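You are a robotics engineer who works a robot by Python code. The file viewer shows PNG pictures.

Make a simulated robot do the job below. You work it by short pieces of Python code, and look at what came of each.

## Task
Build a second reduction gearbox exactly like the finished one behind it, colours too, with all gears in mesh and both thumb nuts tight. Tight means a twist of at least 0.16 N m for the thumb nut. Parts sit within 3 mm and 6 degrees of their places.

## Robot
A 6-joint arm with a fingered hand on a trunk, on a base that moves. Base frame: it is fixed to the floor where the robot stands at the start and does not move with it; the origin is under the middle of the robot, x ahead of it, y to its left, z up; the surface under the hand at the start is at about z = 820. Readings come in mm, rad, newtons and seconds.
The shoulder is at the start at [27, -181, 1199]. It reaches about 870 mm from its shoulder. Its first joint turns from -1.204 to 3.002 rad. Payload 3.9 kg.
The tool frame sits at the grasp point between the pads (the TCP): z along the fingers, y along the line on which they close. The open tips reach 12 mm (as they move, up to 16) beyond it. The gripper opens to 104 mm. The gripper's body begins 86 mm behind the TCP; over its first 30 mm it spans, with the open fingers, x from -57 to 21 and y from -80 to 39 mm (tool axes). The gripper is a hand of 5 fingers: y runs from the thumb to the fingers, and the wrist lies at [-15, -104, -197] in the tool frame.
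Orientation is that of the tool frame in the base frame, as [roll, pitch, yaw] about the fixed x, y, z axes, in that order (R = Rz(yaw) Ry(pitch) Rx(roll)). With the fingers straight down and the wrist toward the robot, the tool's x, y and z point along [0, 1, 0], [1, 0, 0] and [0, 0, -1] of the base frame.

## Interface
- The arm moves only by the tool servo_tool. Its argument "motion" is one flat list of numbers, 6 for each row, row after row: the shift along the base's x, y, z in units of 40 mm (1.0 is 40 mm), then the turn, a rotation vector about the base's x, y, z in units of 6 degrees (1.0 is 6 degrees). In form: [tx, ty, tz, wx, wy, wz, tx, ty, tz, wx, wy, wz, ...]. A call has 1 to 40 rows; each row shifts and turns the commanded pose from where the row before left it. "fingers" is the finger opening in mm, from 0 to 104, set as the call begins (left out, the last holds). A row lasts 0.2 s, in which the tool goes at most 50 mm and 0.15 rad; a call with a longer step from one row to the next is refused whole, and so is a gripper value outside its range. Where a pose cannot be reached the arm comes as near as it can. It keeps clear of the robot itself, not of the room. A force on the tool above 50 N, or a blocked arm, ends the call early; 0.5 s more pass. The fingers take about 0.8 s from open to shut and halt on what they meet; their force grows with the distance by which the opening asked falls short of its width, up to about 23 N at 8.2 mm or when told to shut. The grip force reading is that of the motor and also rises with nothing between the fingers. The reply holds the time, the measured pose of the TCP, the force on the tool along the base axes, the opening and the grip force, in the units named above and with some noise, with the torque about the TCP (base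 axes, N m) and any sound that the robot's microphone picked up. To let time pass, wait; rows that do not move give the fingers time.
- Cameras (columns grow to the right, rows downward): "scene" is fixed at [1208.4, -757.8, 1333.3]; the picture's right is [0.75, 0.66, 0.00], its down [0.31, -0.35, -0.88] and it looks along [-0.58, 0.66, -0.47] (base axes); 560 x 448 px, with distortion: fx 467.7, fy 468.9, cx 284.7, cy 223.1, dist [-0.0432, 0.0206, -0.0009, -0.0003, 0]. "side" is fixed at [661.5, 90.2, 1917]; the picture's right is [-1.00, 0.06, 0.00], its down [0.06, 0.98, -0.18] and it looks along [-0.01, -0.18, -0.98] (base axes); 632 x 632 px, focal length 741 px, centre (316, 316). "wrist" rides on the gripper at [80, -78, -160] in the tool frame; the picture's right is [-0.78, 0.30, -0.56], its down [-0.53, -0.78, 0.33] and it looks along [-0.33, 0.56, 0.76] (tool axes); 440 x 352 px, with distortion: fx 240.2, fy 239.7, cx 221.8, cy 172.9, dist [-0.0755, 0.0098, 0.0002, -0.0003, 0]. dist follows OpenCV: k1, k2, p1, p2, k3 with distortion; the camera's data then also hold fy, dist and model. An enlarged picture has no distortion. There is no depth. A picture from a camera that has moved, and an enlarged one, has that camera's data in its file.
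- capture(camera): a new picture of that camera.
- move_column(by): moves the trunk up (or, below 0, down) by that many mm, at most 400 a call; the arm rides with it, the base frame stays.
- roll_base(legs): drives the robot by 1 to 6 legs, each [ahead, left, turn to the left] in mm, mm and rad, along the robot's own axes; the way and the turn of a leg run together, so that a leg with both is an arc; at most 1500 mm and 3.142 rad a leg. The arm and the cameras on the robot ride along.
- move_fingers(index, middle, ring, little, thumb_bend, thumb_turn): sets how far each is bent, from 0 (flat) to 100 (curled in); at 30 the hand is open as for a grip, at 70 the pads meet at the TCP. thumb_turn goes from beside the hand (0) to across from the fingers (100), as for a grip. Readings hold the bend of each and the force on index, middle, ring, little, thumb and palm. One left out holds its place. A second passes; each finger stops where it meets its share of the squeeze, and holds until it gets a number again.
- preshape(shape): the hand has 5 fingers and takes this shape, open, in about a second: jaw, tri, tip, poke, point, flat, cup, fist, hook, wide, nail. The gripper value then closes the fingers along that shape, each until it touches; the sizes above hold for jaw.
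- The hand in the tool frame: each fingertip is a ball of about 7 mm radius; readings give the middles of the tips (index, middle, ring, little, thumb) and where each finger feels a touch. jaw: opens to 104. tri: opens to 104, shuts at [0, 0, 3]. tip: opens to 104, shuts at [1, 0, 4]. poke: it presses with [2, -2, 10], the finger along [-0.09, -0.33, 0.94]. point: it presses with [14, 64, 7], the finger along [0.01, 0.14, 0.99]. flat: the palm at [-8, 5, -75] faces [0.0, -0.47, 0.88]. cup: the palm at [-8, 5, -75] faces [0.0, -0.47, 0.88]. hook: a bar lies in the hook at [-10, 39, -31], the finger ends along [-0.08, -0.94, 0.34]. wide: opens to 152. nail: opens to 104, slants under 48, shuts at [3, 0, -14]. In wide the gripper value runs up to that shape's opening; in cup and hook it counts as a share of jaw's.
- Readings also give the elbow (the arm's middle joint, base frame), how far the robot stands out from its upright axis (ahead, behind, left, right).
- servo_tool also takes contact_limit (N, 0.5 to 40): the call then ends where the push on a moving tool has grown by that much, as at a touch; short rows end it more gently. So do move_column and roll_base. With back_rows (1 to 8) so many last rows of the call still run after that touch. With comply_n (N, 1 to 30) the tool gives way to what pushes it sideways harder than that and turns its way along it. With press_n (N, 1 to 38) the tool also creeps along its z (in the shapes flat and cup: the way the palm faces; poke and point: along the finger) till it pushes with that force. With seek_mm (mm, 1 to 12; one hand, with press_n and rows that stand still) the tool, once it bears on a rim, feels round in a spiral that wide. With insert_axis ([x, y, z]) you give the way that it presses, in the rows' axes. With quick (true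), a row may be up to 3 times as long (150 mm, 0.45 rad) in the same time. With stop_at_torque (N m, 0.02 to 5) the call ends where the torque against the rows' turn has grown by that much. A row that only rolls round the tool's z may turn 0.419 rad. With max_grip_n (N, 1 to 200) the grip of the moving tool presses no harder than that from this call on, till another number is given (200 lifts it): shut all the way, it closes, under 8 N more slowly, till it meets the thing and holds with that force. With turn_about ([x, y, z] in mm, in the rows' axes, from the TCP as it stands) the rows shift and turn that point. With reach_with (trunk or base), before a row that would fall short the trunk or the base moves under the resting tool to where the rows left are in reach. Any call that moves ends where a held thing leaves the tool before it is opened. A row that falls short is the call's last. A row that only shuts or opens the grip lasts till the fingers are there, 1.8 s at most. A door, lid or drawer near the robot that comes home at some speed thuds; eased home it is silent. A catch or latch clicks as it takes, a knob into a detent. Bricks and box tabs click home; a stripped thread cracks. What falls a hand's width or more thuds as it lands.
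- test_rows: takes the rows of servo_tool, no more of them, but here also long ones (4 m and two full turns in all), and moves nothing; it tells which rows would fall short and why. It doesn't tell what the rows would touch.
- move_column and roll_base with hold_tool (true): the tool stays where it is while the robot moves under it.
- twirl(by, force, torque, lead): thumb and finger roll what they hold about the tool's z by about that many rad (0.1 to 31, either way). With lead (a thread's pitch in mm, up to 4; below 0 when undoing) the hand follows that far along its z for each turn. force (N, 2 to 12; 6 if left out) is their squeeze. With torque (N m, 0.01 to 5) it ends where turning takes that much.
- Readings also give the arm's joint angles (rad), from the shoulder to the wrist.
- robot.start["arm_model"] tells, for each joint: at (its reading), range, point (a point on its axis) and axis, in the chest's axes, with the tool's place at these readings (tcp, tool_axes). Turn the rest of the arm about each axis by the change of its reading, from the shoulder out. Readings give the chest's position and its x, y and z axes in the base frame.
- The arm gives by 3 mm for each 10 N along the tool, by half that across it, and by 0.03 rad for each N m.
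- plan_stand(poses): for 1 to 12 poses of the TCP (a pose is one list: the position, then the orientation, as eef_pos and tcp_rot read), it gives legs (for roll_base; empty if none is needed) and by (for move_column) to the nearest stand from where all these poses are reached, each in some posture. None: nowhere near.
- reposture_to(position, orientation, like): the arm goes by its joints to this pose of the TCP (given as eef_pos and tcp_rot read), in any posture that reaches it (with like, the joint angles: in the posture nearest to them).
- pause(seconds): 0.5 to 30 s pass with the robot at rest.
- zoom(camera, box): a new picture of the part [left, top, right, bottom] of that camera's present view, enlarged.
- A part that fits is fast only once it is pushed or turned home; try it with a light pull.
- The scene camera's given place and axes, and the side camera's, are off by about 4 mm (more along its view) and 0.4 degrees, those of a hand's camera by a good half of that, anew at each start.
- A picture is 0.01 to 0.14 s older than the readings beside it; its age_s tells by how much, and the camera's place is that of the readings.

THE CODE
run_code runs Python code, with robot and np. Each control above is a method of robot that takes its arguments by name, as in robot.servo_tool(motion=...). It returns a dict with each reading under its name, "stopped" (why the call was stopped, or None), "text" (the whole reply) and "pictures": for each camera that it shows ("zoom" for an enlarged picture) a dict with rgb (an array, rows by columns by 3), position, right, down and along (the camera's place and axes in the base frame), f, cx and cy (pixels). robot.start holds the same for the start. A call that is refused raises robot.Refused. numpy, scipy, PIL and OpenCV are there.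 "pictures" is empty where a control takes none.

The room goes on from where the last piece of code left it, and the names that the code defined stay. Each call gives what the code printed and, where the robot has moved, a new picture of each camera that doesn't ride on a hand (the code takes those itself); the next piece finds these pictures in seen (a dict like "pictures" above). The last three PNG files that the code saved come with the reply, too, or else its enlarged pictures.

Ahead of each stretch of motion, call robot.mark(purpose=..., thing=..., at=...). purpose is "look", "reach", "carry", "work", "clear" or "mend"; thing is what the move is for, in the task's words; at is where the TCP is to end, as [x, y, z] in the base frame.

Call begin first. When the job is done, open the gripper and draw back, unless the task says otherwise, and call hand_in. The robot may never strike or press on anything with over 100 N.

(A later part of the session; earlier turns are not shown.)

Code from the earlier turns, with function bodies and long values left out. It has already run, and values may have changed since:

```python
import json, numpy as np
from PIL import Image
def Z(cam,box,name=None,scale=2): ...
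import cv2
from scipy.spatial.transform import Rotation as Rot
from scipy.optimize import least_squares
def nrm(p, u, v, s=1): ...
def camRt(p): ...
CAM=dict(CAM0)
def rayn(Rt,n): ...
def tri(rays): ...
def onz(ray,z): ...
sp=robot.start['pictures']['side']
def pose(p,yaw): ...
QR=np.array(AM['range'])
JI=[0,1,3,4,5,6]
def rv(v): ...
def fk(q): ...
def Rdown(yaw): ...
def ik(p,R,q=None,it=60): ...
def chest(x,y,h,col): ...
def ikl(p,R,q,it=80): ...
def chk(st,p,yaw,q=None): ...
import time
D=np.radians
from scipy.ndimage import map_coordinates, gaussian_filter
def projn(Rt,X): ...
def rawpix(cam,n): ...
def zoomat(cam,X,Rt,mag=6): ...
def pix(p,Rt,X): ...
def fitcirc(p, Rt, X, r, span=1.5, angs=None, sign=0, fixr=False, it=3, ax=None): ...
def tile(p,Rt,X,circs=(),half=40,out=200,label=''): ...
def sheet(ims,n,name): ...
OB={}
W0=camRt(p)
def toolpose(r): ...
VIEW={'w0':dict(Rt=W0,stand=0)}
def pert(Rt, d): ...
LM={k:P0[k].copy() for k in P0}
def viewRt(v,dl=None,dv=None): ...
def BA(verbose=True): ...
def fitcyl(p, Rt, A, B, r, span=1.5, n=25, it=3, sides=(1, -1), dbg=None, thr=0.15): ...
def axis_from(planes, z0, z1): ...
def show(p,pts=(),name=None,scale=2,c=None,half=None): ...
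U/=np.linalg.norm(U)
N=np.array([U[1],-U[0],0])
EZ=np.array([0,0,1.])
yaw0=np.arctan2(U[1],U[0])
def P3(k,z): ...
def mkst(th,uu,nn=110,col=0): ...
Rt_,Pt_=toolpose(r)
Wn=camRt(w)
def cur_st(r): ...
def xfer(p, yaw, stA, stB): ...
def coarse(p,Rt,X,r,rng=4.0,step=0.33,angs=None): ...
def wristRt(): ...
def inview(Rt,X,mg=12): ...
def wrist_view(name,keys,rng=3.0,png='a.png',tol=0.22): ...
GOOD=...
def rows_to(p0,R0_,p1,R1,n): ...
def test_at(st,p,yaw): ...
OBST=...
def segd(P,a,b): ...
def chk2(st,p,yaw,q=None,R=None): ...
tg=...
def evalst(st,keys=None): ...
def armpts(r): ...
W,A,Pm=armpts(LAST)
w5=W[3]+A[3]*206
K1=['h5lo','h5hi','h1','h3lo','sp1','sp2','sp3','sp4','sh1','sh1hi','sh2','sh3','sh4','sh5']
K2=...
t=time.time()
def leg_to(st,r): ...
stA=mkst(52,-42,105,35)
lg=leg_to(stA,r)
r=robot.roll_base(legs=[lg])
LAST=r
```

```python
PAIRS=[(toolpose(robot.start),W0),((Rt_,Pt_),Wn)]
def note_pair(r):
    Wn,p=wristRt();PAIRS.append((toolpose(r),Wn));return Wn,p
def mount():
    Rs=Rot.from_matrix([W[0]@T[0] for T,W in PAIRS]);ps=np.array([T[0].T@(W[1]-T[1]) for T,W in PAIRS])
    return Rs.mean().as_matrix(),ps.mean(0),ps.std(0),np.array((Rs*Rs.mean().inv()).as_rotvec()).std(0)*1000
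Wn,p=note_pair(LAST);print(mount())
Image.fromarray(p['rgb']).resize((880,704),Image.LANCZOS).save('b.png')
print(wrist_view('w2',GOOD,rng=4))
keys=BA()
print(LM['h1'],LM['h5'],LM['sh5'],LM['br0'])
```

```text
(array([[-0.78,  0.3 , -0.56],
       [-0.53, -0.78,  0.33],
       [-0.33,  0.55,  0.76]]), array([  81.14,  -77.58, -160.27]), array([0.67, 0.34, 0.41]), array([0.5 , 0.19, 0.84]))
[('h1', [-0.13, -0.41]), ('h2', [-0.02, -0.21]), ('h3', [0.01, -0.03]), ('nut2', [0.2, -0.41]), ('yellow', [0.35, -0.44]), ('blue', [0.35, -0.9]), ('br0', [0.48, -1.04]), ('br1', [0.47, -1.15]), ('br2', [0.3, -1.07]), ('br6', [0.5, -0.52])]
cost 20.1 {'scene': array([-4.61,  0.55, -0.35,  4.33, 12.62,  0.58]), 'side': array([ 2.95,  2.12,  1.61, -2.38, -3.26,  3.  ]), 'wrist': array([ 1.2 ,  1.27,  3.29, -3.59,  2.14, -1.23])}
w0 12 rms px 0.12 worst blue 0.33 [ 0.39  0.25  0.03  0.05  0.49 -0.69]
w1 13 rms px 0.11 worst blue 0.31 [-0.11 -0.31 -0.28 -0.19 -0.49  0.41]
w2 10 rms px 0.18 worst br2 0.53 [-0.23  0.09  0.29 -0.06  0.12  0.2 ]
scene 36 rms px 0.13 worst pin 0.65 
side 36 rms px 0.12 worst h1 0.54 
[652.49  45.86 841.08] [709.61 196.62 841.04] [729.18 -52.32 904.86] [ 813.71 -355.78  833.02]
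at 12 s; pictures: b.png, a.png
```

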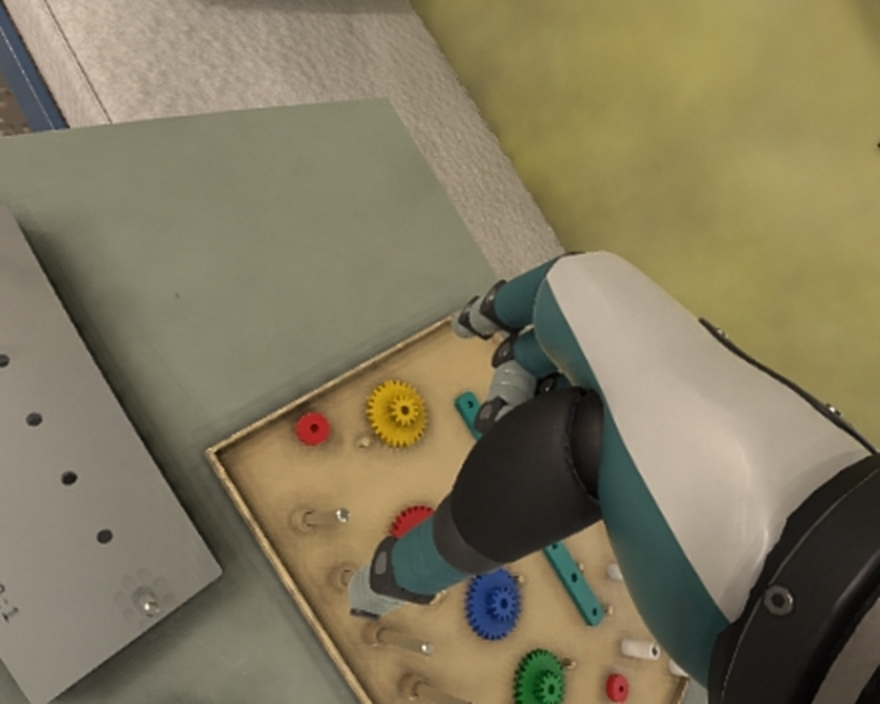

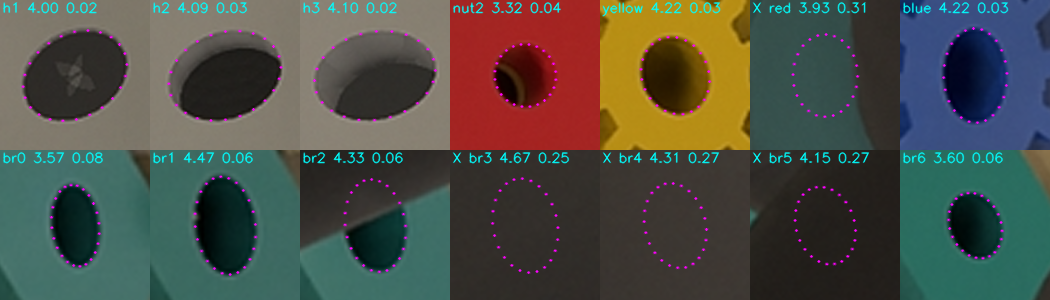

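```python
OB.pop(('br2','w2'))
from scipy.spatial.transform import Slerp
def cur():
    # tool pose from the hand camera's reported place
    Wn,p=wristRt();Rm,pm,_,_=mount();R=Wn[0].T@Rm;return R,Wn[1]-R@pm
def chest_now(): return np.array(LAST['chest position']),np.array(LAST['chest axes']).T
def check_path(Ps,Rs):
    c,Rc=chest_now();q=np.array(LAST['joint angles']);mm=9;cm=1e9;em=0
    for P,R in zip(Ps,Rs):
        q,e,pts=ikl(Rc.T@(P-c),Rc.T@R,q);m=np.minimum(q-QR[:,0],QR[:,1]-q)[JI]
        W=pts@Rc.T+c;w5=W[3]+(Rc@fk(q)[3][3])*206
        cl=min(segd(OBST,W[1],W[2])-50,segd(OBST,W[2],W[3])-58,segd(OBST,W[3],w5)-48,np.hypot(max(410-W[2]@N,0),W[2][2]-820)-60)
        mm=min(mm,m.min());cm=min(cm,cl);em=max(em,e)
    return round(float(mm),2),round(float(cm)),round(float(em),1),q
def plan(wps,start=None,vmax=40,wmax=0.13,blend=15,acc=14,v0=5,vend=3):
    # wps: list of (P,R); corners rounded; speed eased. returns rows, poses
    R0_,P0_=cur() if start is None else start
    Ps=[np.array(P0_,float)]+[np.array(w[0],float) for w in wps];Rs=[R0_]+[w[1] for w in wps]
    k=vmax/wmax
    L=[max(np.linalg.norm(Ps[i+1]-Ps[i]),k*np.linalg.norm(cv2.Rodrigues(Rs[i+1]@Rs[i].T)[0]),1e-3) for i in range(len(wps))]
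    S=np.r_[0,np.cumsum(L)];rvs=np.array([cv2.Rodrigues(R@R0_.T)[0].ravel() for R in Rs]);Y=np.c_[np.array(Ps),rvs]
    def at(s):
        h=min(blend,s,S[-1]-s);ss=np.linspace(s-h,s+h,15)
        return np.array([np.interp(ss,S,Y[:,j]).mean() for j in range(6)])
    for n in range(1,41):
        v=np.minimum(np.minimum(v0+acc*np.arange(n),vend+acc*np.arange(n)[::-1]),vmax)
        if v.sum()>=S[-1]: break
    else: raise ValueError('too long')
    ss=np.cumsum(v)*S[-1]/v.sum();ss[-1]=S[-1]
    rows=[];Pp,Rp=Ps[0],R0_;PP=[];RR=[]
    for s in ss:
        y=at(s);R=rv(y[3:])@R0_;rows+=list((y[:3]-Pp)/40)+list(cv2.Rodrigues(R@Rp.T)[0].ravel()/D(6));Pp,Rp=y[:3],R;PP.append(Pp);RR.append(Rp)
    return [float(v) for v in rows],PP,RR
def brief(r):
    print('t',r['clock'],'stop',r['stopped'],'pos',r['eef_pos'],'F',r['ft_force'],'T',r['ft_torque'],'gap',r['finger_gap'],'grip',r['grasp_force'],'ff',r['finger forces'])
    ex=[l for l in r['text'].split('\n') if l.split(':')[0] not in('clock','eef_pos','tcp_rot','ft_force','ft_torque','finger_gap','grasp_force','shape','bend','finger forces','fingertips','joint angles','elbow','trunk travel left (down, up)','robot x, y, heading','stands out','chest position','chest axes')]
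    if ex: print('   ',ex)
def servo(rows,**kw):
    global LAST
    r=robot.servo_tool(motion=[float(v) for v in rows],**kw);LAST=r;brief(r);note_pair(r);return r
def go(wps,minclear=12,pl={},start=None,**kw):
    rows,PP,RR=plan(wps,start=start,**pl);mm,cm,em,q=check_path(PP,RR)
    t=robot.test_rows(motion=rows)['text'].split('\n')[0]
    if cm<minclear or not t.startswith('every row'): raise RuntimeError('path: margin %s clear %s err %s %s'%(mm,cm,em,t))
    r=servo(rows,**kw);R,P=cur()
    print('   rows',len(rows)//6,'margin',mm,'clear',cm,'off',P-wps[-1][0],cv2.Rodrigues(R@wps[-1][1].T)[0].ravel()*1000)
    return r
def RY(deg): return Rdown(yaw0+D(deg))
Rg=RY(30);G=P3('sh5',895.8)-Rg[:,0]*0.7
robot.mark(purpose='reach',thing='first shaft',at=[float(v) for v in G])
r=go([(G+[0,0,45],Rg),(G,Rg)],fingers=26)
print(r['fingertips'],r['chest position'])
Wn,p=wristRt();VIEW['t']=dict(Rt=Wn);Rt=viewRt('t');del VIEW['t']
p=zoomat('wrist',G-[0,0,15],Rt,mag=3);R,P=cur()
show(p,list(pix(p,Rt,np.array([LM['sh5']]+[P+R@f for f in r['fingertips']]))),'a.png',2)
p=zoomat('scene',G,CAM['scene']);show(p,list(pix(p,CAM['scene'],np.array([LM['sh5']]+[P+R@f for f in r['fingertips']]))),'b.png',2);
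```

```text
t 14.1 stop None pos [729.2, -50.2, 895.0] F [0.6, 0.2, 0.4] T [0.01, 0.0, 0.02] gap 23.2 grip 0.1 ff [0.0, 0.1, 0.0, 0.0, 0.0, 0.0]
    ["joints allow a turn about the tool's z of: [1.745, -2.269]"]
   rows 7 margin 0.21 clear 22 off [-0.41  1.75 -1.6 ] [-0.43 -3.85 -0.15]
[[0.6, 20.1, 4.3], [-9.4, -3.7, -47.6], [-25.3, -7.8, -55.3], [-35.5, -7.4, -60.5], [-0.6, -20.1, 3.0]] [70.7, -89.2, 1235.0]
at 14 s; pictures: scene, side, a.png, b.png
```

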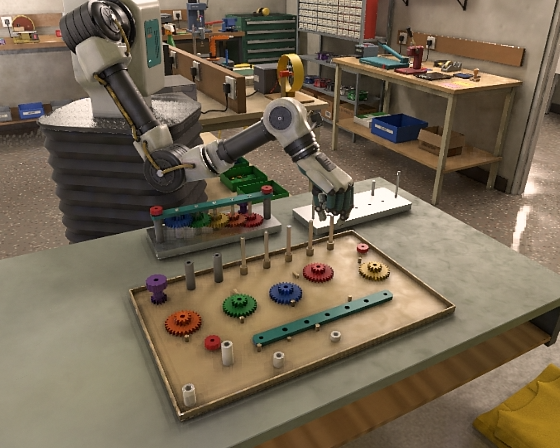

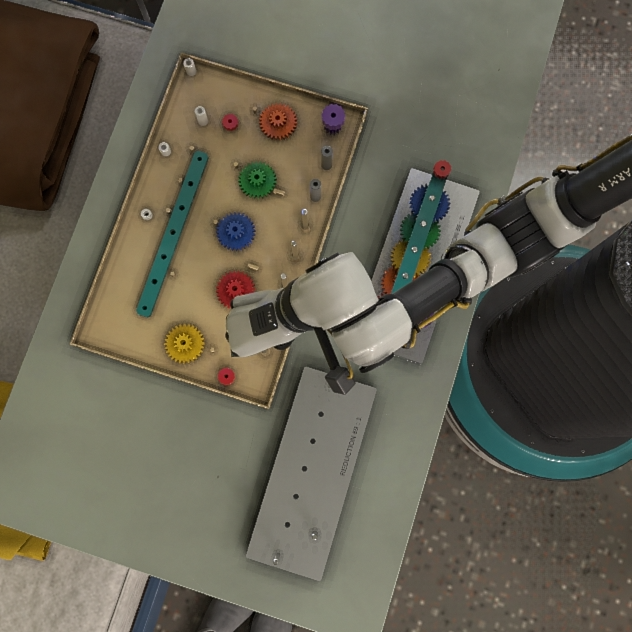

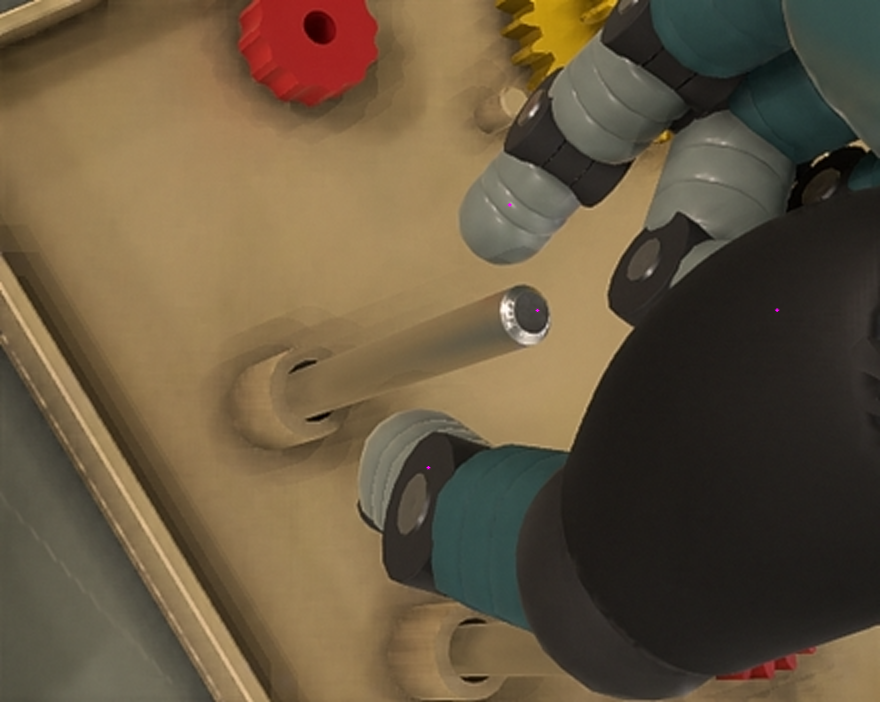

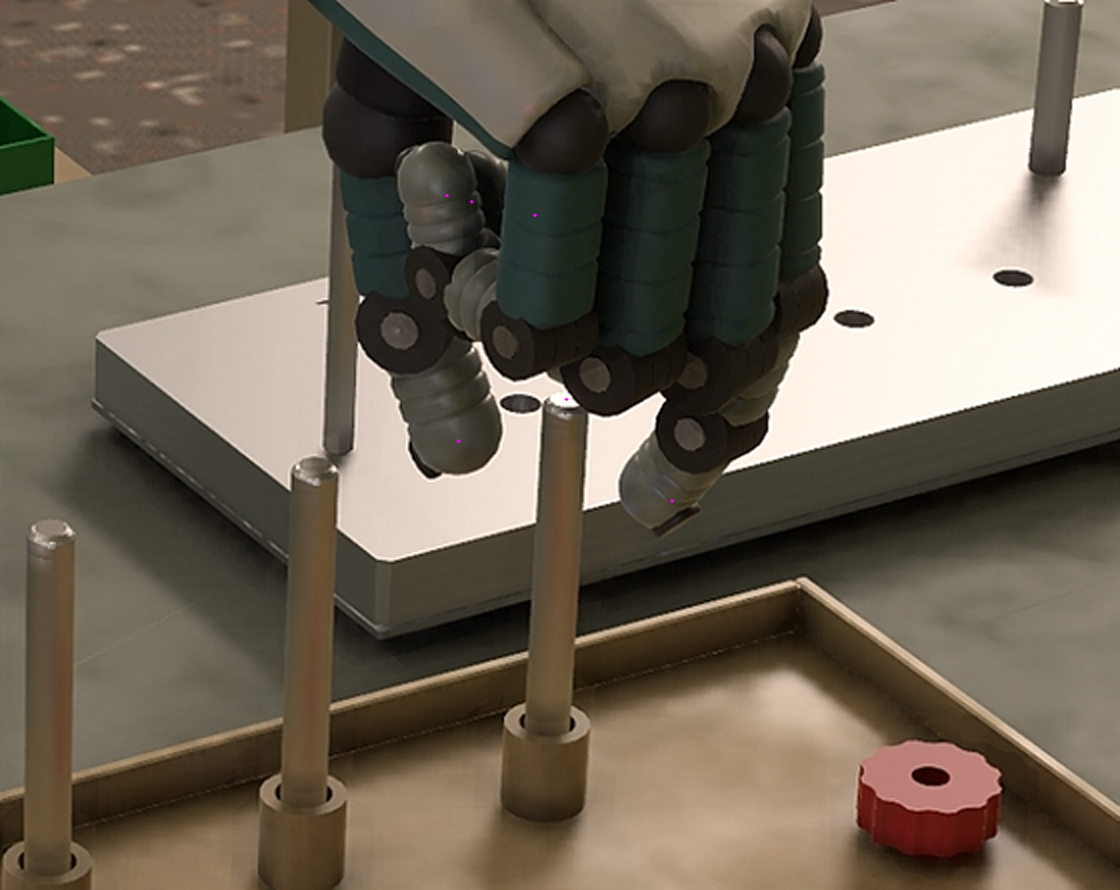

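```python
print(wrist_view('w3',GOOD+['sh5'],rng=3))
keys=BA()
def truetool(name):
    # tool pose with the fitted per-view correction
    V=VIEW[name];Rt=pert(V['Rt'],V.get('d',np.zeros(6)));Rm,pm,_,_=mount();R=Rt[0].T@Rm;return R,Rt[1]-R@pm
R,P=truetool('w3');print(P,R.T@(LM['sh5']-P),LAST['eef_pos'],cur()[1],mount())
```

```text
[('h1', [0.02, -0.48]), ('nut2', [-0.84, -0.01]), ('blue', [-0.59, 1.08]), ('sh5', [-0.72, 0.57])]
cost 23.4 {'scene': array([-4.12,  1.1 , -1.76,  4.47, 12.47,  0.73]), 'side': array([ 2.48,  2.66,  0.51, -2.05, -3.21,  2.93]), 'wrist': array([ 1.44,  0.83,  3.09, -3.52,  1.91, -1.11])}
w0 12 rms px 0.12 worst blue 0.35 [ 0.25  0.54  0.06 -0.24  0.67 -0.94]
w1 13 rms px 0.10 worst blue 0.25 [-0.24 -0.23  0.01 -0.47 -0.34  0.12]
w2 9 rms px 0.13 worst h1 0.29 [-0.35  0.05  0.6  -0.12  0.15  0.17]
w3 4 rms px 0.10 worst sh5 0.17 [ 0.39 -0.28 -0.66  0.67 -0.36  0.54]
scene 36 rms px 0.14 worst pin 0.67 
side 36 rms px 0.13 worst h1 0.68 
[728.91 -51.06 894.99] [-1.15  0.67 -9.47] [729.2, -50.2, 895.0] [728.89 -51.26 894.2 ] (array([[-0.78,  0.3 , -0.56],
       [-0.53, -0.78,  0.33],
       [-0.33,  0.55,  0.76]]), array([  80.83,  -77.78, -159.98]), array([0.79, 0.46, 0.62]), array([0.52, 0.53, 0.88]))
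at 14 s; pictures: a.png
```

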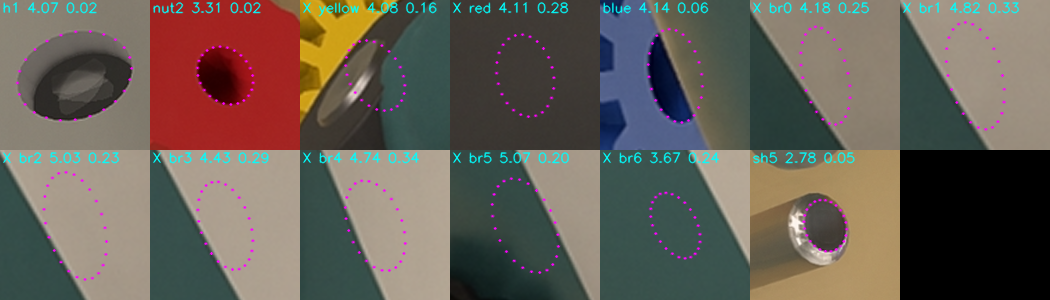

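```python
OB.pop(('blue','w3'))
def cur():
    Wn,p=wristRt();Rm,pm,_,_=mount();R=Wn[0].T@Rm;P=Wn[1]-R@pm;R2,P2=toolpose(LAST)
    return rv(0.5*cv2.Rodrigues(R2@R.T)[0].ravel())@R,(P+P2)/2
def row(d=(0,0,0),w=(0,0,0)): return [float(v) for v in np.r_[np.array(d,float)/40,np.array(w,float)/D(6)]]
d=R@np.array([-1.4,0.6,0])
r=servo(row(d)+row(),fingers=15);print(r['fingertips'],cur()[1])
r=servo(row()+row(),fingers=0,max_grip_n=14);print(r['fingertips'],cur()[1],r['text'])
p=zoomat('wrist',G-[0,0,15],viewRt('w3'),mag=3);show(p,[],'a.png',2)
p=zoomat('scene',G-[0,0,20],CAM['scene']);show(p,list(pix(p,CAM['scene'],np.array([LM['sh5']]))),'b.png',2);
```

```text
t 15.0 stop None pos [730.3, -52.1, 896.6] F [-0.6, -0.5, 0.5] T [0.02, -0.01, -0.02] gap 13.0 grip 0.1 ff [0.0, 0.1, 0.1, 0.1, 0.0, 0.1]
    ["joints allow a turn about the tool's z of: [1.745, -2.094]"]
[[0.2, 15.6, 3.9], [-8.6, -3.6, -47.5], [-25.3, -7.8, -55.3], [-36.4, -8.2, -61.6], [0.1, -15.7, 2.3]] [730.26 -52.12 896.53]
t 16.4 stop None pos [730.3, -52.0, 896.5] F [0.2, 0.3, 0.7] T [0.0, -0.02, 0.0] gap 4.7 grip 13.8 ff [12.9, 0.1, 0.1, 0.0, 12.9, 0.0]
    ['mean force: [-0.03, 0.08, -0.08]', 'touch: [[0.6, 3.9, 3.8], -, -, -, [0.0, -3.7, 1.8]]', "joints allow a turn about the tool's z of: [1.745, -2.094]"]
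[[0.6, 7.9, 4.5], [-9.0, -2.3, -53.1], [-23.7, -6.7, -60.5], [-35.6, -8.5, -67.2], [0.4, -8.7, 2.7]] [730.29 -52.05 896.45] clock: 16.4
eef_pos: [730.3, -52.0, 896.5]
tcp_rot: [3.139, 0.001, 1.736]
ft_force: [0.2, 0.3, 0.7]
mean force: [-0.03, 0.08, -0.08]
ft_torque: [0.0, -0.02, 0.0]
finger_gap: 4.7
grasp_force: 13.8
shape: tip
bend: [69.0, 97.0, 99.0, 100.0, 68.0, 100.0]
finger forces: [12.9, 0.1, 0.1, 0.0, 12.9, 0.0]
fingertips: [[0.6, 7.9, 4.5], [-9.0, -2.3, -53.1], [-23.7, -6.7, -60.5], [-35.6, -8.5, -67.2], [0.4, -8.7, 2.7]]
touch: [[0.6, 3.9, 3.8], -, -, -, [0.0, -3.7, 1.8]]
joint angles: [0.483, 0.154, 0.0, 1.667, -0.086, -1.504, 0.351]
elbow: [368.4, -171.0, 953.2]
joints allow a turn about the tool's z of: [1.745, -2.094]
trunk travel left (down, up): [-339.0, 119.0]
robot x, y, heading: [85.8, -76.2, 0.558]
stands out: [604.0, 319.0, 293.0, 388.0]
chest position: [70.9, -89.1, 1235.0]
chest axes: [[0.8468, 0.5304, -0.0398], [-0.5307, 0.8475, 0.0025], [0.0351, 0.0191, 0.9992]]
at 16 s; pictures: scene, side, a.png, b.png
```

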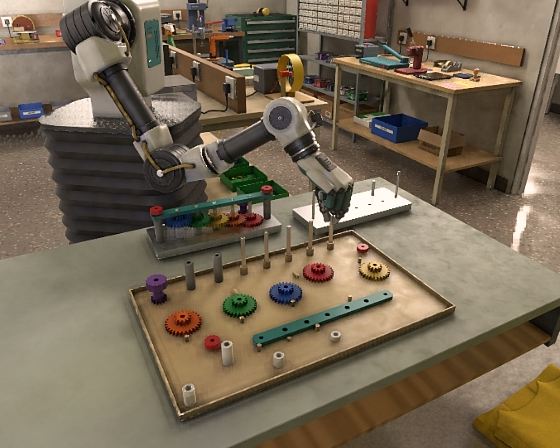

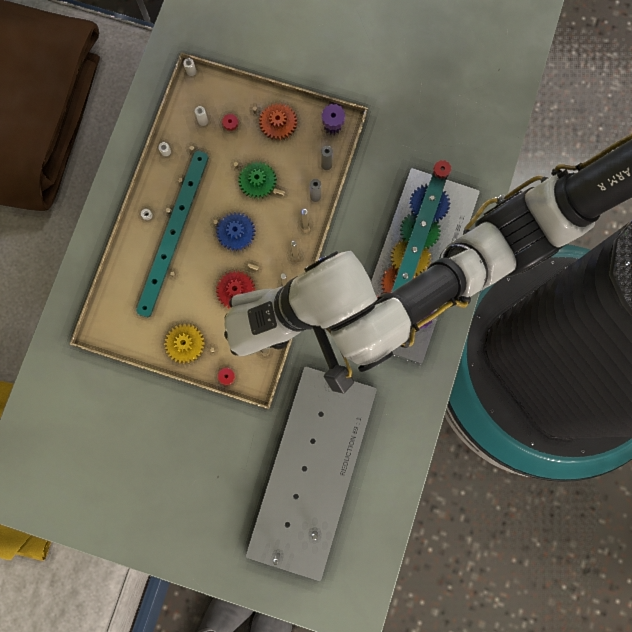

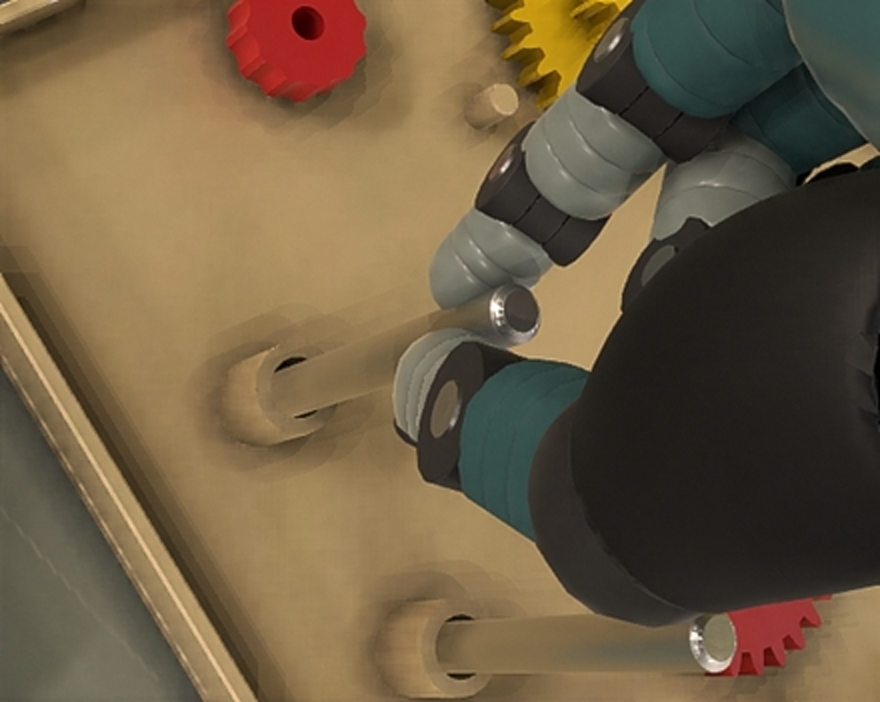

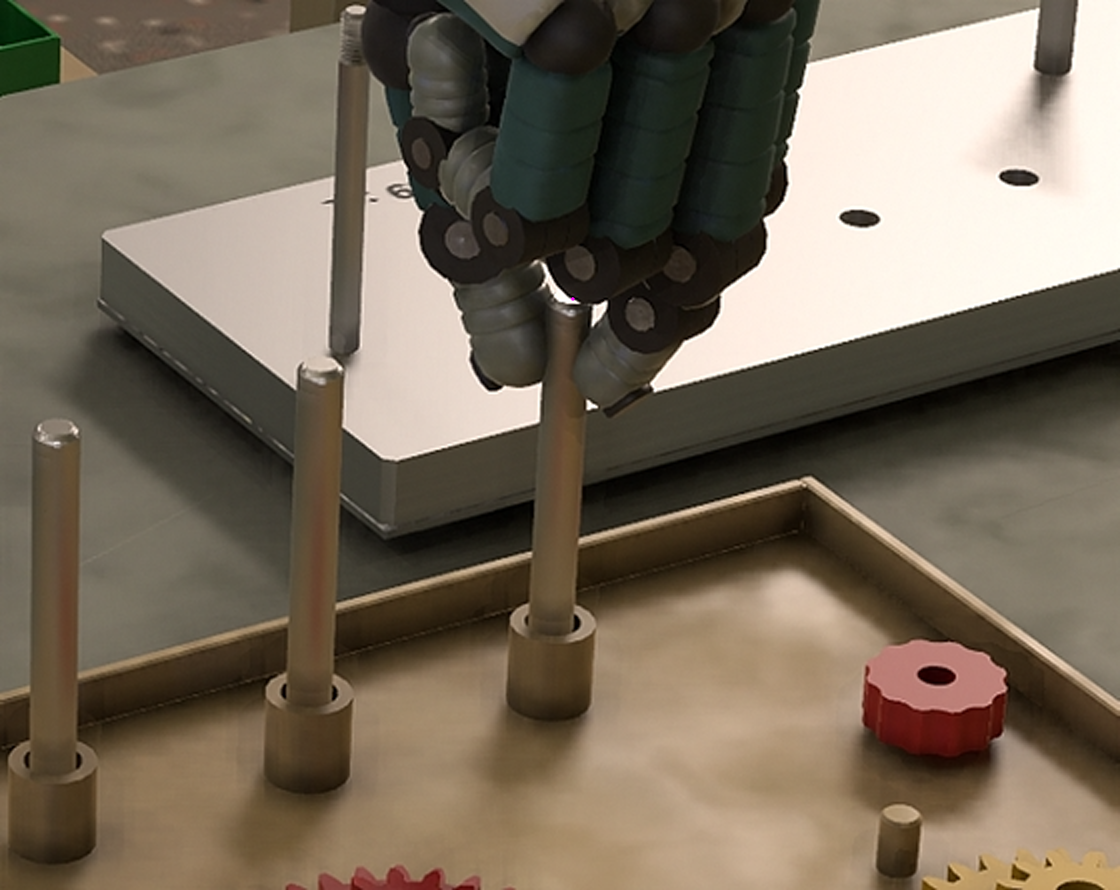

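```python
NV=[10]
def locate(keys,rng=2.0,png='a.png',tol=0.15,ba=False):
    # wrist view with its pose fitted to known holes
    NV[0]+=1;name='w%d'%NV[0];ok=wrist_view(name,keys,rng=rng,png=png,tol=tol)
    ks=[k for k,_ in ok];V=VIEW[name]
    if ks:
        X=np.array([LM[k] for k in ks]);n=np.array([OB[k,name] for k in ks])
        def f(d):
            Rt=viewRt(name,None,d);dist=np.linalg.norm(X-Rt[1],axis=1)[:,None]
            return np.r_[((projn(Rt,X)-n)*dist/0.07).ravel(),d/np.r_[[0.5]*3,[1.0]*3]]
        s=least_squares(f,np.zeros(6),loss='soft_l1',f_scale=2);V['d']=s.x
        print('   view',name,ks,'d',s.x,'res mm %.2f'%(np.abs(s.fun[:-6]).max()*0.07))
    else: print('   view',name,'no marks')
    return name
def meas_rod(name,A,B,r,t0=0.05,t1=0.7,png='b.png',span=2.5,ts=None):
    # A bottom, B top guesses. returns axis points at their heights
    pl=[];ims=[]
    for cam,Rt in(('wrist',viewRt(name)),('scene',CAM['scene'])):
        u0,u1=(t0,t1) if (ts is None or cam=='wrist') else ts
        a,b=A+(B-A)*u0,A+(B-A)*u1
        p=zoomat(cam,(a+b)/2,Rt,mag=6 if cam=='scene' else 5);d=[]
        a,b,rr,e=fitcyl(p,Rt,a,b,r,span=span,it=4,dbg=d);pl.append((Rt[1],a,b))
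        print('   ',cam,'r %.2f e %.2f'%(rr,e),end='')
        im=show(p,d,c=pix(p,Rt,(a+b)/2)[0],half=(200,150) if cam=='wrist' else (100,150),scale=2);ims.append(im)
    print()
    if png: Image.fromarray(np.hstack(ims)).save(png)
    return axis_from(pl,A[2],B[2])
nm=locate(['h1','h2','nut2'])
A,B=meas_rod(nm,P3('sh5',824.9),P3('sh5',904.9),4,0.3,0.72)
R,P=truetool(nm);print(A,B,np.degrees((B-A)[:2]/80));At,Bt=R.T@(A-P),R.T@(B-P);print(At,Bt,P,cur()[1])
```

```text
view w11 ['h1', 'nut2'] d [-0.05  0.22  0.3  -0.48  0.06  0.22] res mm 0.02
    wrist r 3.98 e 0.07    scene r 4.05 e 0.05
[728.92 -51.87 824.9 ] [729.76 -52.96 904.9 ] [ 0.6  -0.78]
[ 0.8  -1.53 71.14] [-0.56 -0.53 -8.85] [730.23 -52.33 896.05] [730.29 -52.05 896.45]
at 16 s; pictures: a.png, b.png
```

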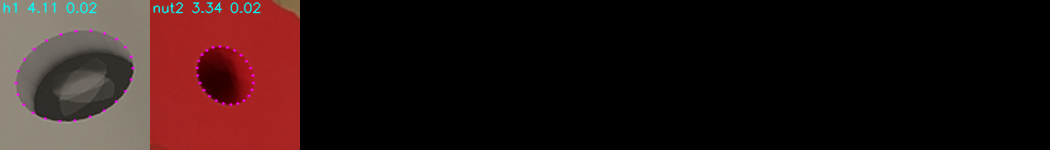

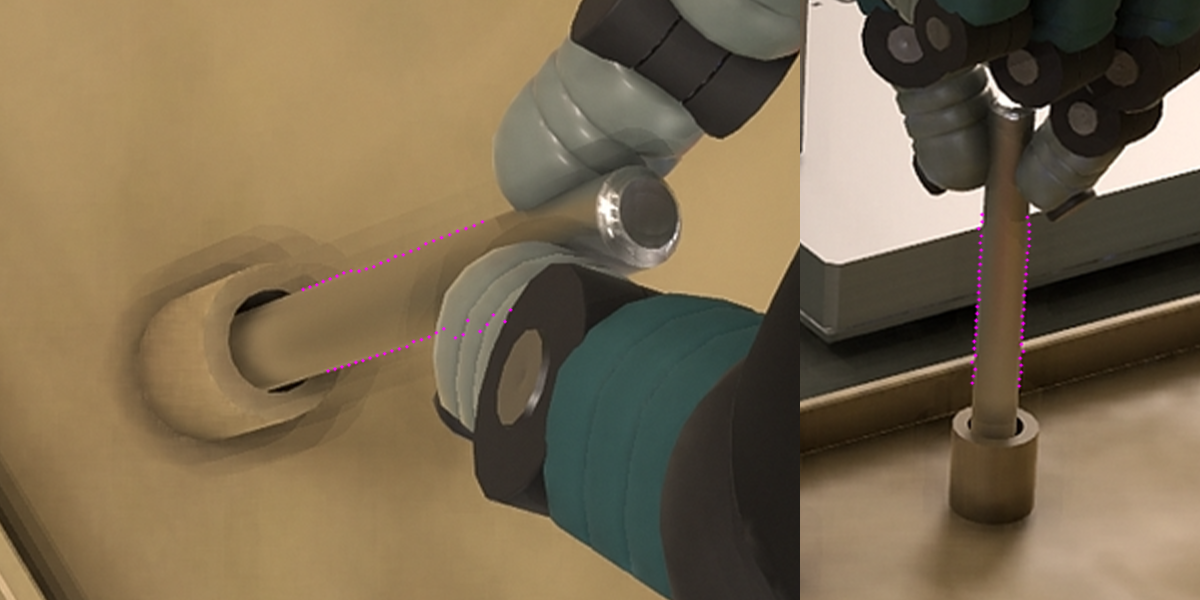

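```python
def align(a,b):
    a=a/np.linalg.norm(a);b=b/np.linalg.norm(b);v=np.cross(a,b);s=np.linalg.norm(v)
    return np.eye(3) if s<1e-9 else rv(v/s*np.arctan2(s,a@b))
def aim(At,Bt,deg,bottom):
    R=RY(deg);R=align(R@(Bt-At),EZ)@R;return np.array(bottom)-R@At,R
for k in[k for k in OB if k[0]=='sh5']: OB.pop(k)
ZB=np.mean([LM['h%d'%i][2] for i in range(1,6)])
Ph,Rh=aim(At,Bt,45,P3('h5',ZB+4))
robot.mark(purpose='carry',thing='first shaft into the base plate',at=[float(v) for v in Ph-[0,0,18]])
R,P=cur()
def go(wps,minclear=12,pl={},start=None,still=1,**kw):
    rows,PP,RR=plan(wps,start=start,**pl);mm,cm,em,q=check_path(PP,RR)
    rows=rows+row()*still
    t=robot.test_rows(motion=rows)['text'].split('\n')[0]
    if cm<minclear or not t.startswith('every row'): raise RuntimeError('path: margin %s clear %s err %s %s'%(mm,cm,em,t))
    r=servo(rows,**kw);R,P=cur()
    print('   rows',len(rows)//6,'margin',mm,'clear',cm,'off',P-wps[-1][0],cv2.Rodrigues(R@wps[-1][1].T)[0].ravel()*1000)
    return r
r=go([(P+[0,0,42],R),(Ph+[0,0,24]+25*N-12*U,Rh),(Ph+[0,0,16],Rh),(Ph,Rh)],pl=dict(blend=12,vmax=36),still=2)
def meas_shaft(At,Bt,marks,t0=0.04,t1=0.5):
    nm=locate(marks);R,P=truetool(nm);A0,B0=P+R@At,P+R@Bt
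    A,B=meas_rod(nm,A0,B0,4,t0,t1,ts=(0.06,0.7))
    Rt=viewRt(nm);p=zoomat('wrist',B,Rt);Xc=coarse(p,Rt,B,2.8,1.5,0.2);X,rr,e=fitcirc(p,Rt,Xc,2.8,span=0.5,fixr=True)
    Image.fromarray(tile(p,Rt,X,[(X,2.8)],half=60,out=300)).save('c.png')
    print('    bottom',A,'top',B,'top face',X,'e %.2f'%e,'lean deg',np.degrees((B-A)[:2]/80))
    return nm,A,B,X
nm,A,B,X=meas_shaft(At,Bt,['h1','h2','h3','h4','pin','st2']);print('to hole',(LM['h5']-A))
```

```text
t 19.6 stop None pos [710.0, 198.7, 913.7] F [0.2, -0.4, -0.3] T [-0.02, 0.0, -0.01] gap 3.6 grip 6.3 ff [5.2, 0.1, 0.0, 0.0, 4.9, 0.0]
    ['mean force: [0.09, -0.29, -0.48]', 'touch: [[0.5, 3.4, 4.5], -, -, -, [0.8, -3.6, 3.1]]', "joints allow a turn about the tool's z of: [0.175, -1.222]"]
   rows 14 margin 0.11 clear 24 off [-0.48  0.27 -2.06] [ 2.81  7.43 -5.09]
   view w12 ['h3', 'h4', 'pin', 'st2'] d [ 0.34  0.6   0.44  0.6  -0.35 -0.84] res mm 0.42
    wrist r 3.96 e 0.06    scene r 3.95 e 0.05
    bottom [704.59 197.06 842.32] top [708.28 199.14 922.33] top face [706.95 200.09 922.33] e 0.21 lean deg [2.64 1.49]
to hole [ 5.51  0.04 -1.68]
at 20 s; pictures: scene, side, a.png, b.png, c.png
```

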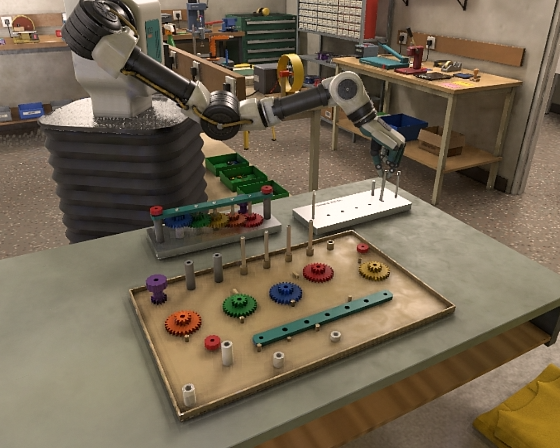

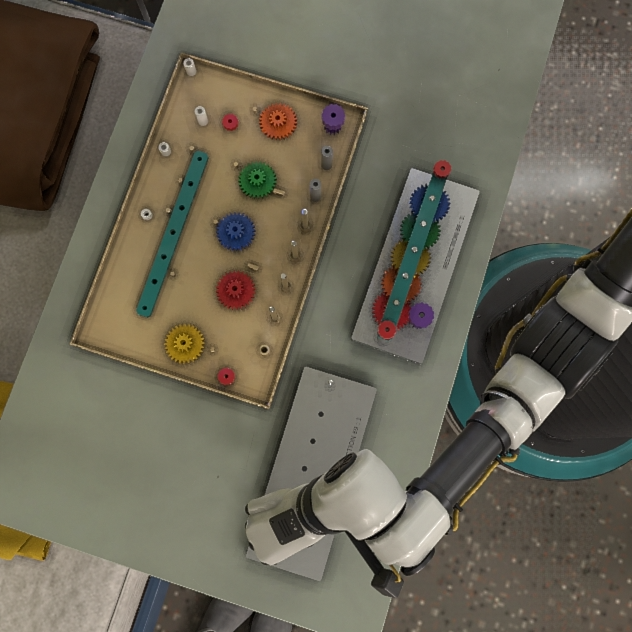

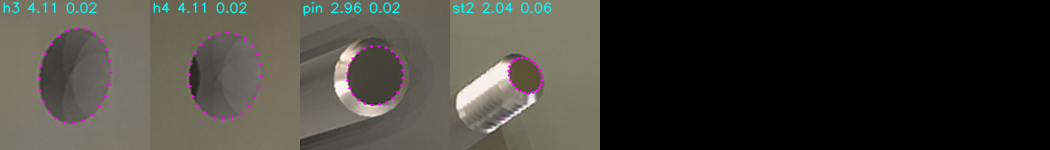

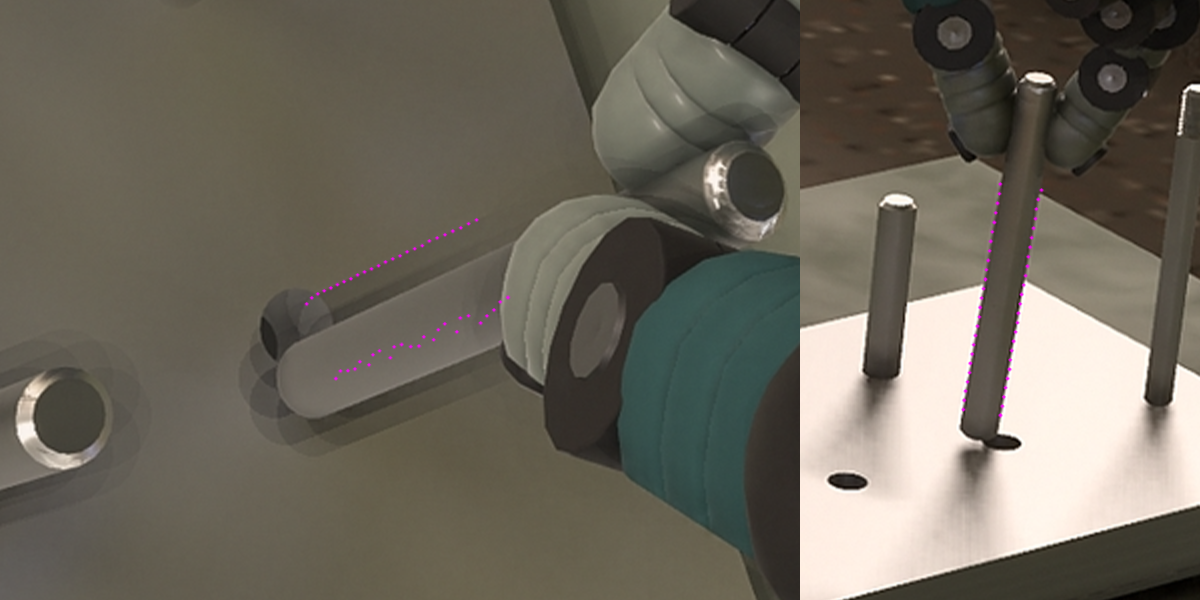

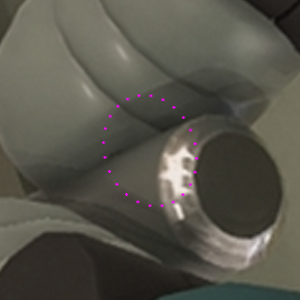

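```python
print(LAST['fingertips'],LAST['bend'])
def edge_score(img,p,Rt,pts,nrmv,h=0.3):
    def smp(Q):
        uv=pix(p,Rt,Q.reshape(-1,3));return np.stack([map_coordinates(img[...,c],[uv[:,1],uv[:,0]],order=1,mode='nearest') for c in range(3)],-1)
    return np.sqrt(np.linalg.norm(smp(pts+h*nrmv)-smp(pts-h*nrmv),axis=1))
def cyl_score(img,p,Rt,a,b,r,h=0.3,n=20):
    ax=(b-a)/np.linalg.norm(b-a);w=np.cross(ax,a-Rt[1]);w/=np.linalg.norm(w);t=np.linspace(0,1,n)[:,None]
    return np.mean([edge_score(img,p,Rt,a+t*(b-a)+s*r*w,w,h).mean() for s in(1,-1)])
def coarse_cyl(p,Rt,a,b,r,rng=6,step=0.4,h=0.4):
    img=gaussian_filter(p['rgb'].astype(float),(0.8,0.8,0));ax=(b-a)/np.linalg.norm(b-a);w=np.cross(ax,a-Rt[1]);w/=np.linalg.norm(w)
    g=np.arange(-rng,rng+.01,step);best=max((cyl_score(img,p,Rt,a+i*w,b+j*w,r,h,12),i,j) for i in g for j in g if abs(i-j)<5)
    return a+best[1]*w,b+best[2]*w
def outline(A,B,r,Rt):
    ax=(B-A)/np.linalg.norm(B-A);w=np.cross(ax,A-Rt[1]);w/=np.linalg.norm(w);v=np.cross(ax,w);t=np.linspace(0,1,16)[:,None];a=np.radians(np.arange(0,360,20))[:,None]
    return np.r_[A+t*(B-A)+r*w,A+t*(B-A)-r*w,A+r*(np.cos(a)*w+np.sin(a)*v),B+r*(np.cos(a)*w+np.sin(a)*v)]
def meas_shaft(At,Bt,marks,vis=(0.03,0.45),nm=None,srng=6):
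    nm=nm or locate(marks);R,P=truetool(nm);A0,B0=P+R@At,P+R@Bt;Rt=viewRt(nm);Cs=CAM['scene']
    ps=zoomat('scene',(A0+B0)/2,Cs);a,b=A0+(B0-A0)*(vis[0]+0.04),A0+(B0-A0)*0.68
    a,b=coarse_cyl(ps,Cs,a,b,4,srng);a,b,rr,e=fitcyl(ps,Cs,a,b,4,span=0.9)
    ns=np.cross(a-Cs[1],b-Cs[1]);ns/=np.linalg.norm(ns)
    pt=zoomat('wrist',B0,Rt);Xc=coarse(pt,Rt,B0,2.8,6,0.3);X,r1,e1=fitcirc(pt,Rt,Xc,2.8,span=0.5,fixr=True)
    d=X-Rt[1];Bx=Rt[1]+d*(ns@(Cs[1]-Rt[1]))/(ns@d)
    pw=zoomat('wrist',A0+(B0-A0)*0.4,Rt,mag=5);img=gaussian_filter(pw['rgb'].astype(float),(0.8,0.8,0))
    hz=np.cross(ns,EZ);hz/=np.linalg.norm(hz);A1=Bx-80*EZ;A1=A1-np.r_[ns[:2],0]*(ns@(A1-Cs[1]))/(ns[:2]@ns[:2])
    g=np.arange(-14,14,0.15);sc=[cyl_score(img,pw,Rt,(A1+s*hz)+(Bx-A1-s*hz)*vis[0],(A1+s*hz)+(Bx-A1-s*hz)*vis[1],4,0.2) for s in g]
    A2=A1+g[int(np.argmax(sc))]*hz
    a2,b2,r2,e2=fitcyl(pw,Rt,A2+(Bx-A2)*vis[0],A2+(Bx-A2)*vis[1],4,span=0.6)
    m=a2*0.7+b2*0.3;m=axis_from([(Rt[1],a2,b2),(Cs[1],a,b)],m[2],m[2]+1)[0]
    A=Bx+(m-Bx)/np.linalg.norm(m-Bx)*80
    ax=(Bx-A)/80
    im1=show(pw,list(pix(pw,Rt,outline(A+1.2*ax,Bx-1.2*ax,4,Rt))),c=pix(pw,Rt,A+(Bx-A)*0.5)[0],half=(200,130),scale=2)
    im2=show(ps,list(pix(ps,Cs,outline(A+1.2*ax,Bx-1.2*ax,4,Cs))),c=pix(ps,Cs,(A+Bx)/2)[0],half=(80,130),scale=2)
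    Image.fromarray(np.hstack([im1,im2])).save('b.png')
    At,Bt=R.T@(A-P),R.T@(Bx-P)
    print('    bottom',A,'top',Bx,'lean deg',np.degrees(ax[:2]),'fits %.2f %.2f %.2f'%(e,e1,e2),'in tool',At,Bt)
    return nm,A,Bx,At,Bt
keys=BA(False);print(LM['h5'],LM['pin'],LM['st2'],VIEW[nm]['d'])
nm,A,B,At2,Bt2=meas_shaft(At,Bt,None,nm=nm);print(LM['h5']-A)
```

```text
[[0.6, 7.9, 4.5], [-9.3, -2.1, -58.7], [-25.2, -5.4, -64.9], [-37.3, -4.8, -71.1], [3.1, -8.9, 2.9]] [68.0, 100.0, 100.0, 100.0, 68.0, 100.0]
[709.69 197.33 840.5 ] [671.95 211.41 880.29] [724.62 236.72 911.99] [ 0.19  0.29  0.15  0.59 -0.16 -0.6 ]
    bottom [706.32 192.81 842.72] top [709.47 195.91 922.6 ] lean deg [2.26 2.22] fits 0.04 0.08 0.01 in tool [-1.45 -5.74 71.  ] [-0.85 -1.08 -8.87]
[ 3.37  4.52 -2.22]
at 20 s; pictures: b.png
```

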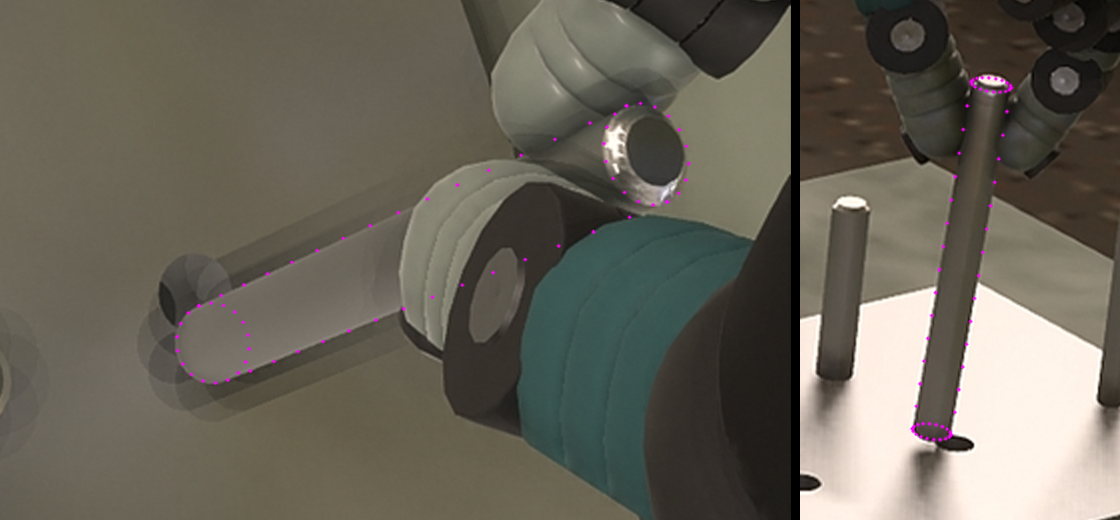

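```python
def correct(A,B,P,target,n=2,still=2,axis=EZ,**kw):
    # turn so that A->B is upright, and bring A to target; P is the TCP
    Q=align(B-A,axis);Pn=np.array(target)+Q@(P-A);w=cv2.Rodrigues(Q)[0].ravel()
    print('   correct by',Pn-P,np.degrees(w))
    return servo(row((Pn-P)/n,w/n)*n+row()*still,**kw)
R,P=truetool(nm);At,Bt=At2,Bt2
ZB=np.mean([LM['h%d'%i][2] for i in range(1,6)])
r=correct(A,B,P,P3('h5',ZB+2.5),n=3);print(r['fingertips'])
nm,A,B,At,Bt=meas_shaft(At,Bt,['h2','h3','h4','pin','st2']);print(LM['h5']-A)
```

```text
correct by [0.57 1.75 0.52] [ 2.23 -2.26  0.  ]
t 20.7 stop stopped in row 3: the held thing left the tool; the commanded pose is now the measured one pos [710.8, 198.4, 915.0] F [0.0, -0.5, -0.9] T [-0.05, 0.01, -0.02] gap 0.0 grip 7.0 ff [0.1, 0.0, 0.1, 0.0, 0.1, 0.0]
    ["joints allow a turn about the tool's z of: [0.0, -1.396]", 'stopped in row 3: the held thing left the tool; the commanded pose is now the measured one']
[[2.5, 5.8, 3.6], [-9.0, -4.7, -47.9], [-24.5, -7.9, -54.4], [-35.7, -7.7, -62.1], [0.2, -6.9, 3.6]]
   view w13 ['h3', 'h4', 'pin', 'st2'] d [-0.88  0.23 -0.72  0.02 -1.06  0.44] res mm 0.09
    bottom [709.1  189.97 840.56] top [716.17 193.3  920.18] lean deg [5.06 2.38] fits 0.30 0.10 0.26 in tool [-5.9  -7.15 75.13] [-6.17  3.18 -4.2 ]
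[ 0.6   7.35 -0.07]
at 21 s; pictures: scene, side, a.png, b.png
```

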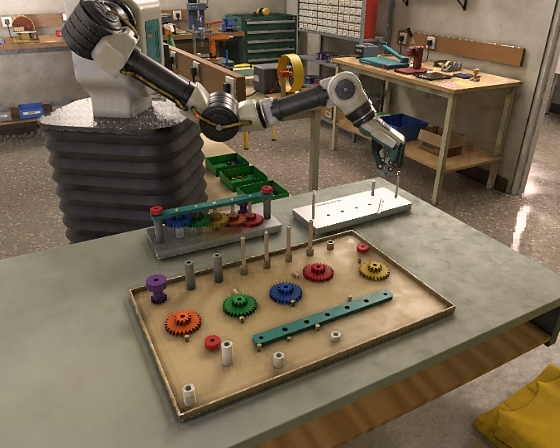

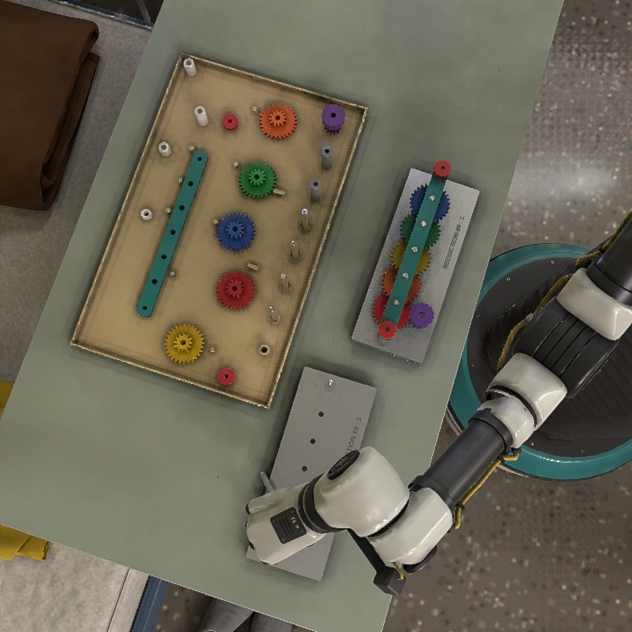

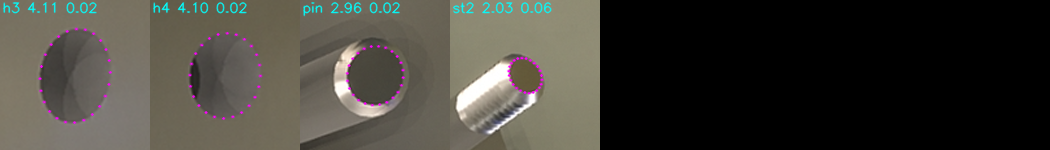

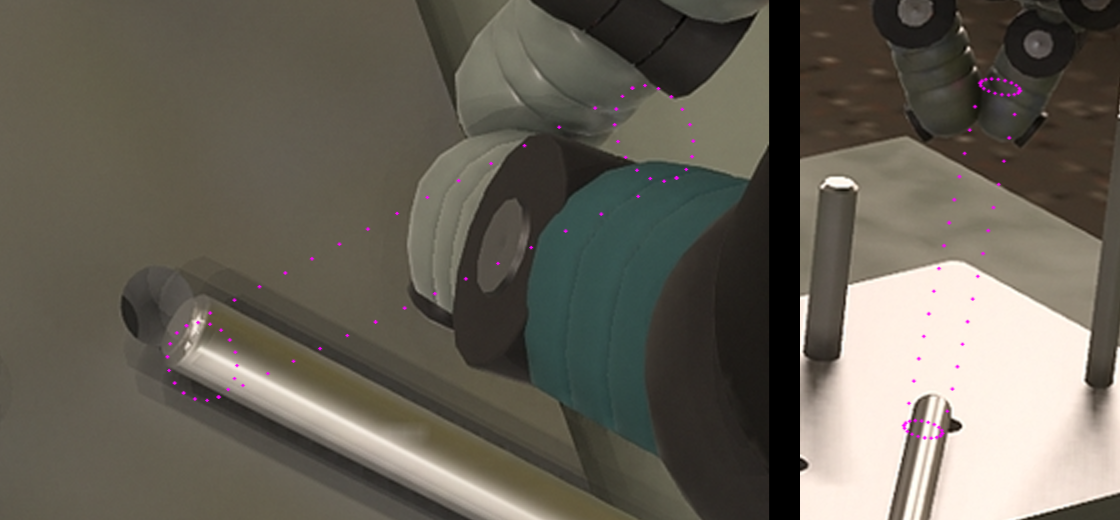

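```python
p=zoomat('side',P3('h4',845)+40*N,CAM['side'],mag=5);show(p,[],'a.png',1.5)
p=zoomat('scene',P3('h4',845)+40*N,CAM['scene'],mag=5);show(p,[],'b.png',2)
p=zoomat('wrist',P3('h4',845)+30*N,viewRt(nm),mag=2);show(p,[],'c.png',2)
print(LAST['text'])
```

```text
clock: 20.7
eef_pos: [710.8, 198.4, 915.0]
tcp_rot: [3.11, 0.005, 1.991]
ft_force: [0.0, -0.5, -0.9]
ft_torque: [-0.05, 0.01, -0.02]
finger_gap: 0.0
grasp_force: 7.0
shape: tip
bend: [69.0, 93.0, 95.0, 96.0, 70.0, 100.0]
finger forces: [0.1, 0.0, 0.1, 0.0, 0.1, 0.0]
fingertips: [[2.5, 5.8, 3.6], [-9.0, -4.7, -47.9], [-24.5, -7.9, -54.4], [-35.7, -7.7, -62.1], [0.2, -6.9, 3.6]]
joint angles: [0.824, -0.297, 0.0, 1.098, -0.41, -1.244, 0.278]
elbow: [352.7, -8.4, 1032.2]
joints allow a turn about the tool's z of: [0.0, -1.396]
trunk travel left (down, up): [-339.0, 119.0]
robot x, y, heading: [85.8, -76.2, 0.558]
stands out: [716.0, 319.0, 293.0, 288.0]
chest position: [69.7, -86.8, 1234.8]
chest axes: [[0.8468, 0.5303, -0.0405], [-0.5307, 0.8475, 0.0012], [0.035, 0.0205, 0.9992]]
stopped in row 3: the held thing left the tool; the commanded pose is now the measured one
at 21 s; pictures: a.png, b.png, c.png
```

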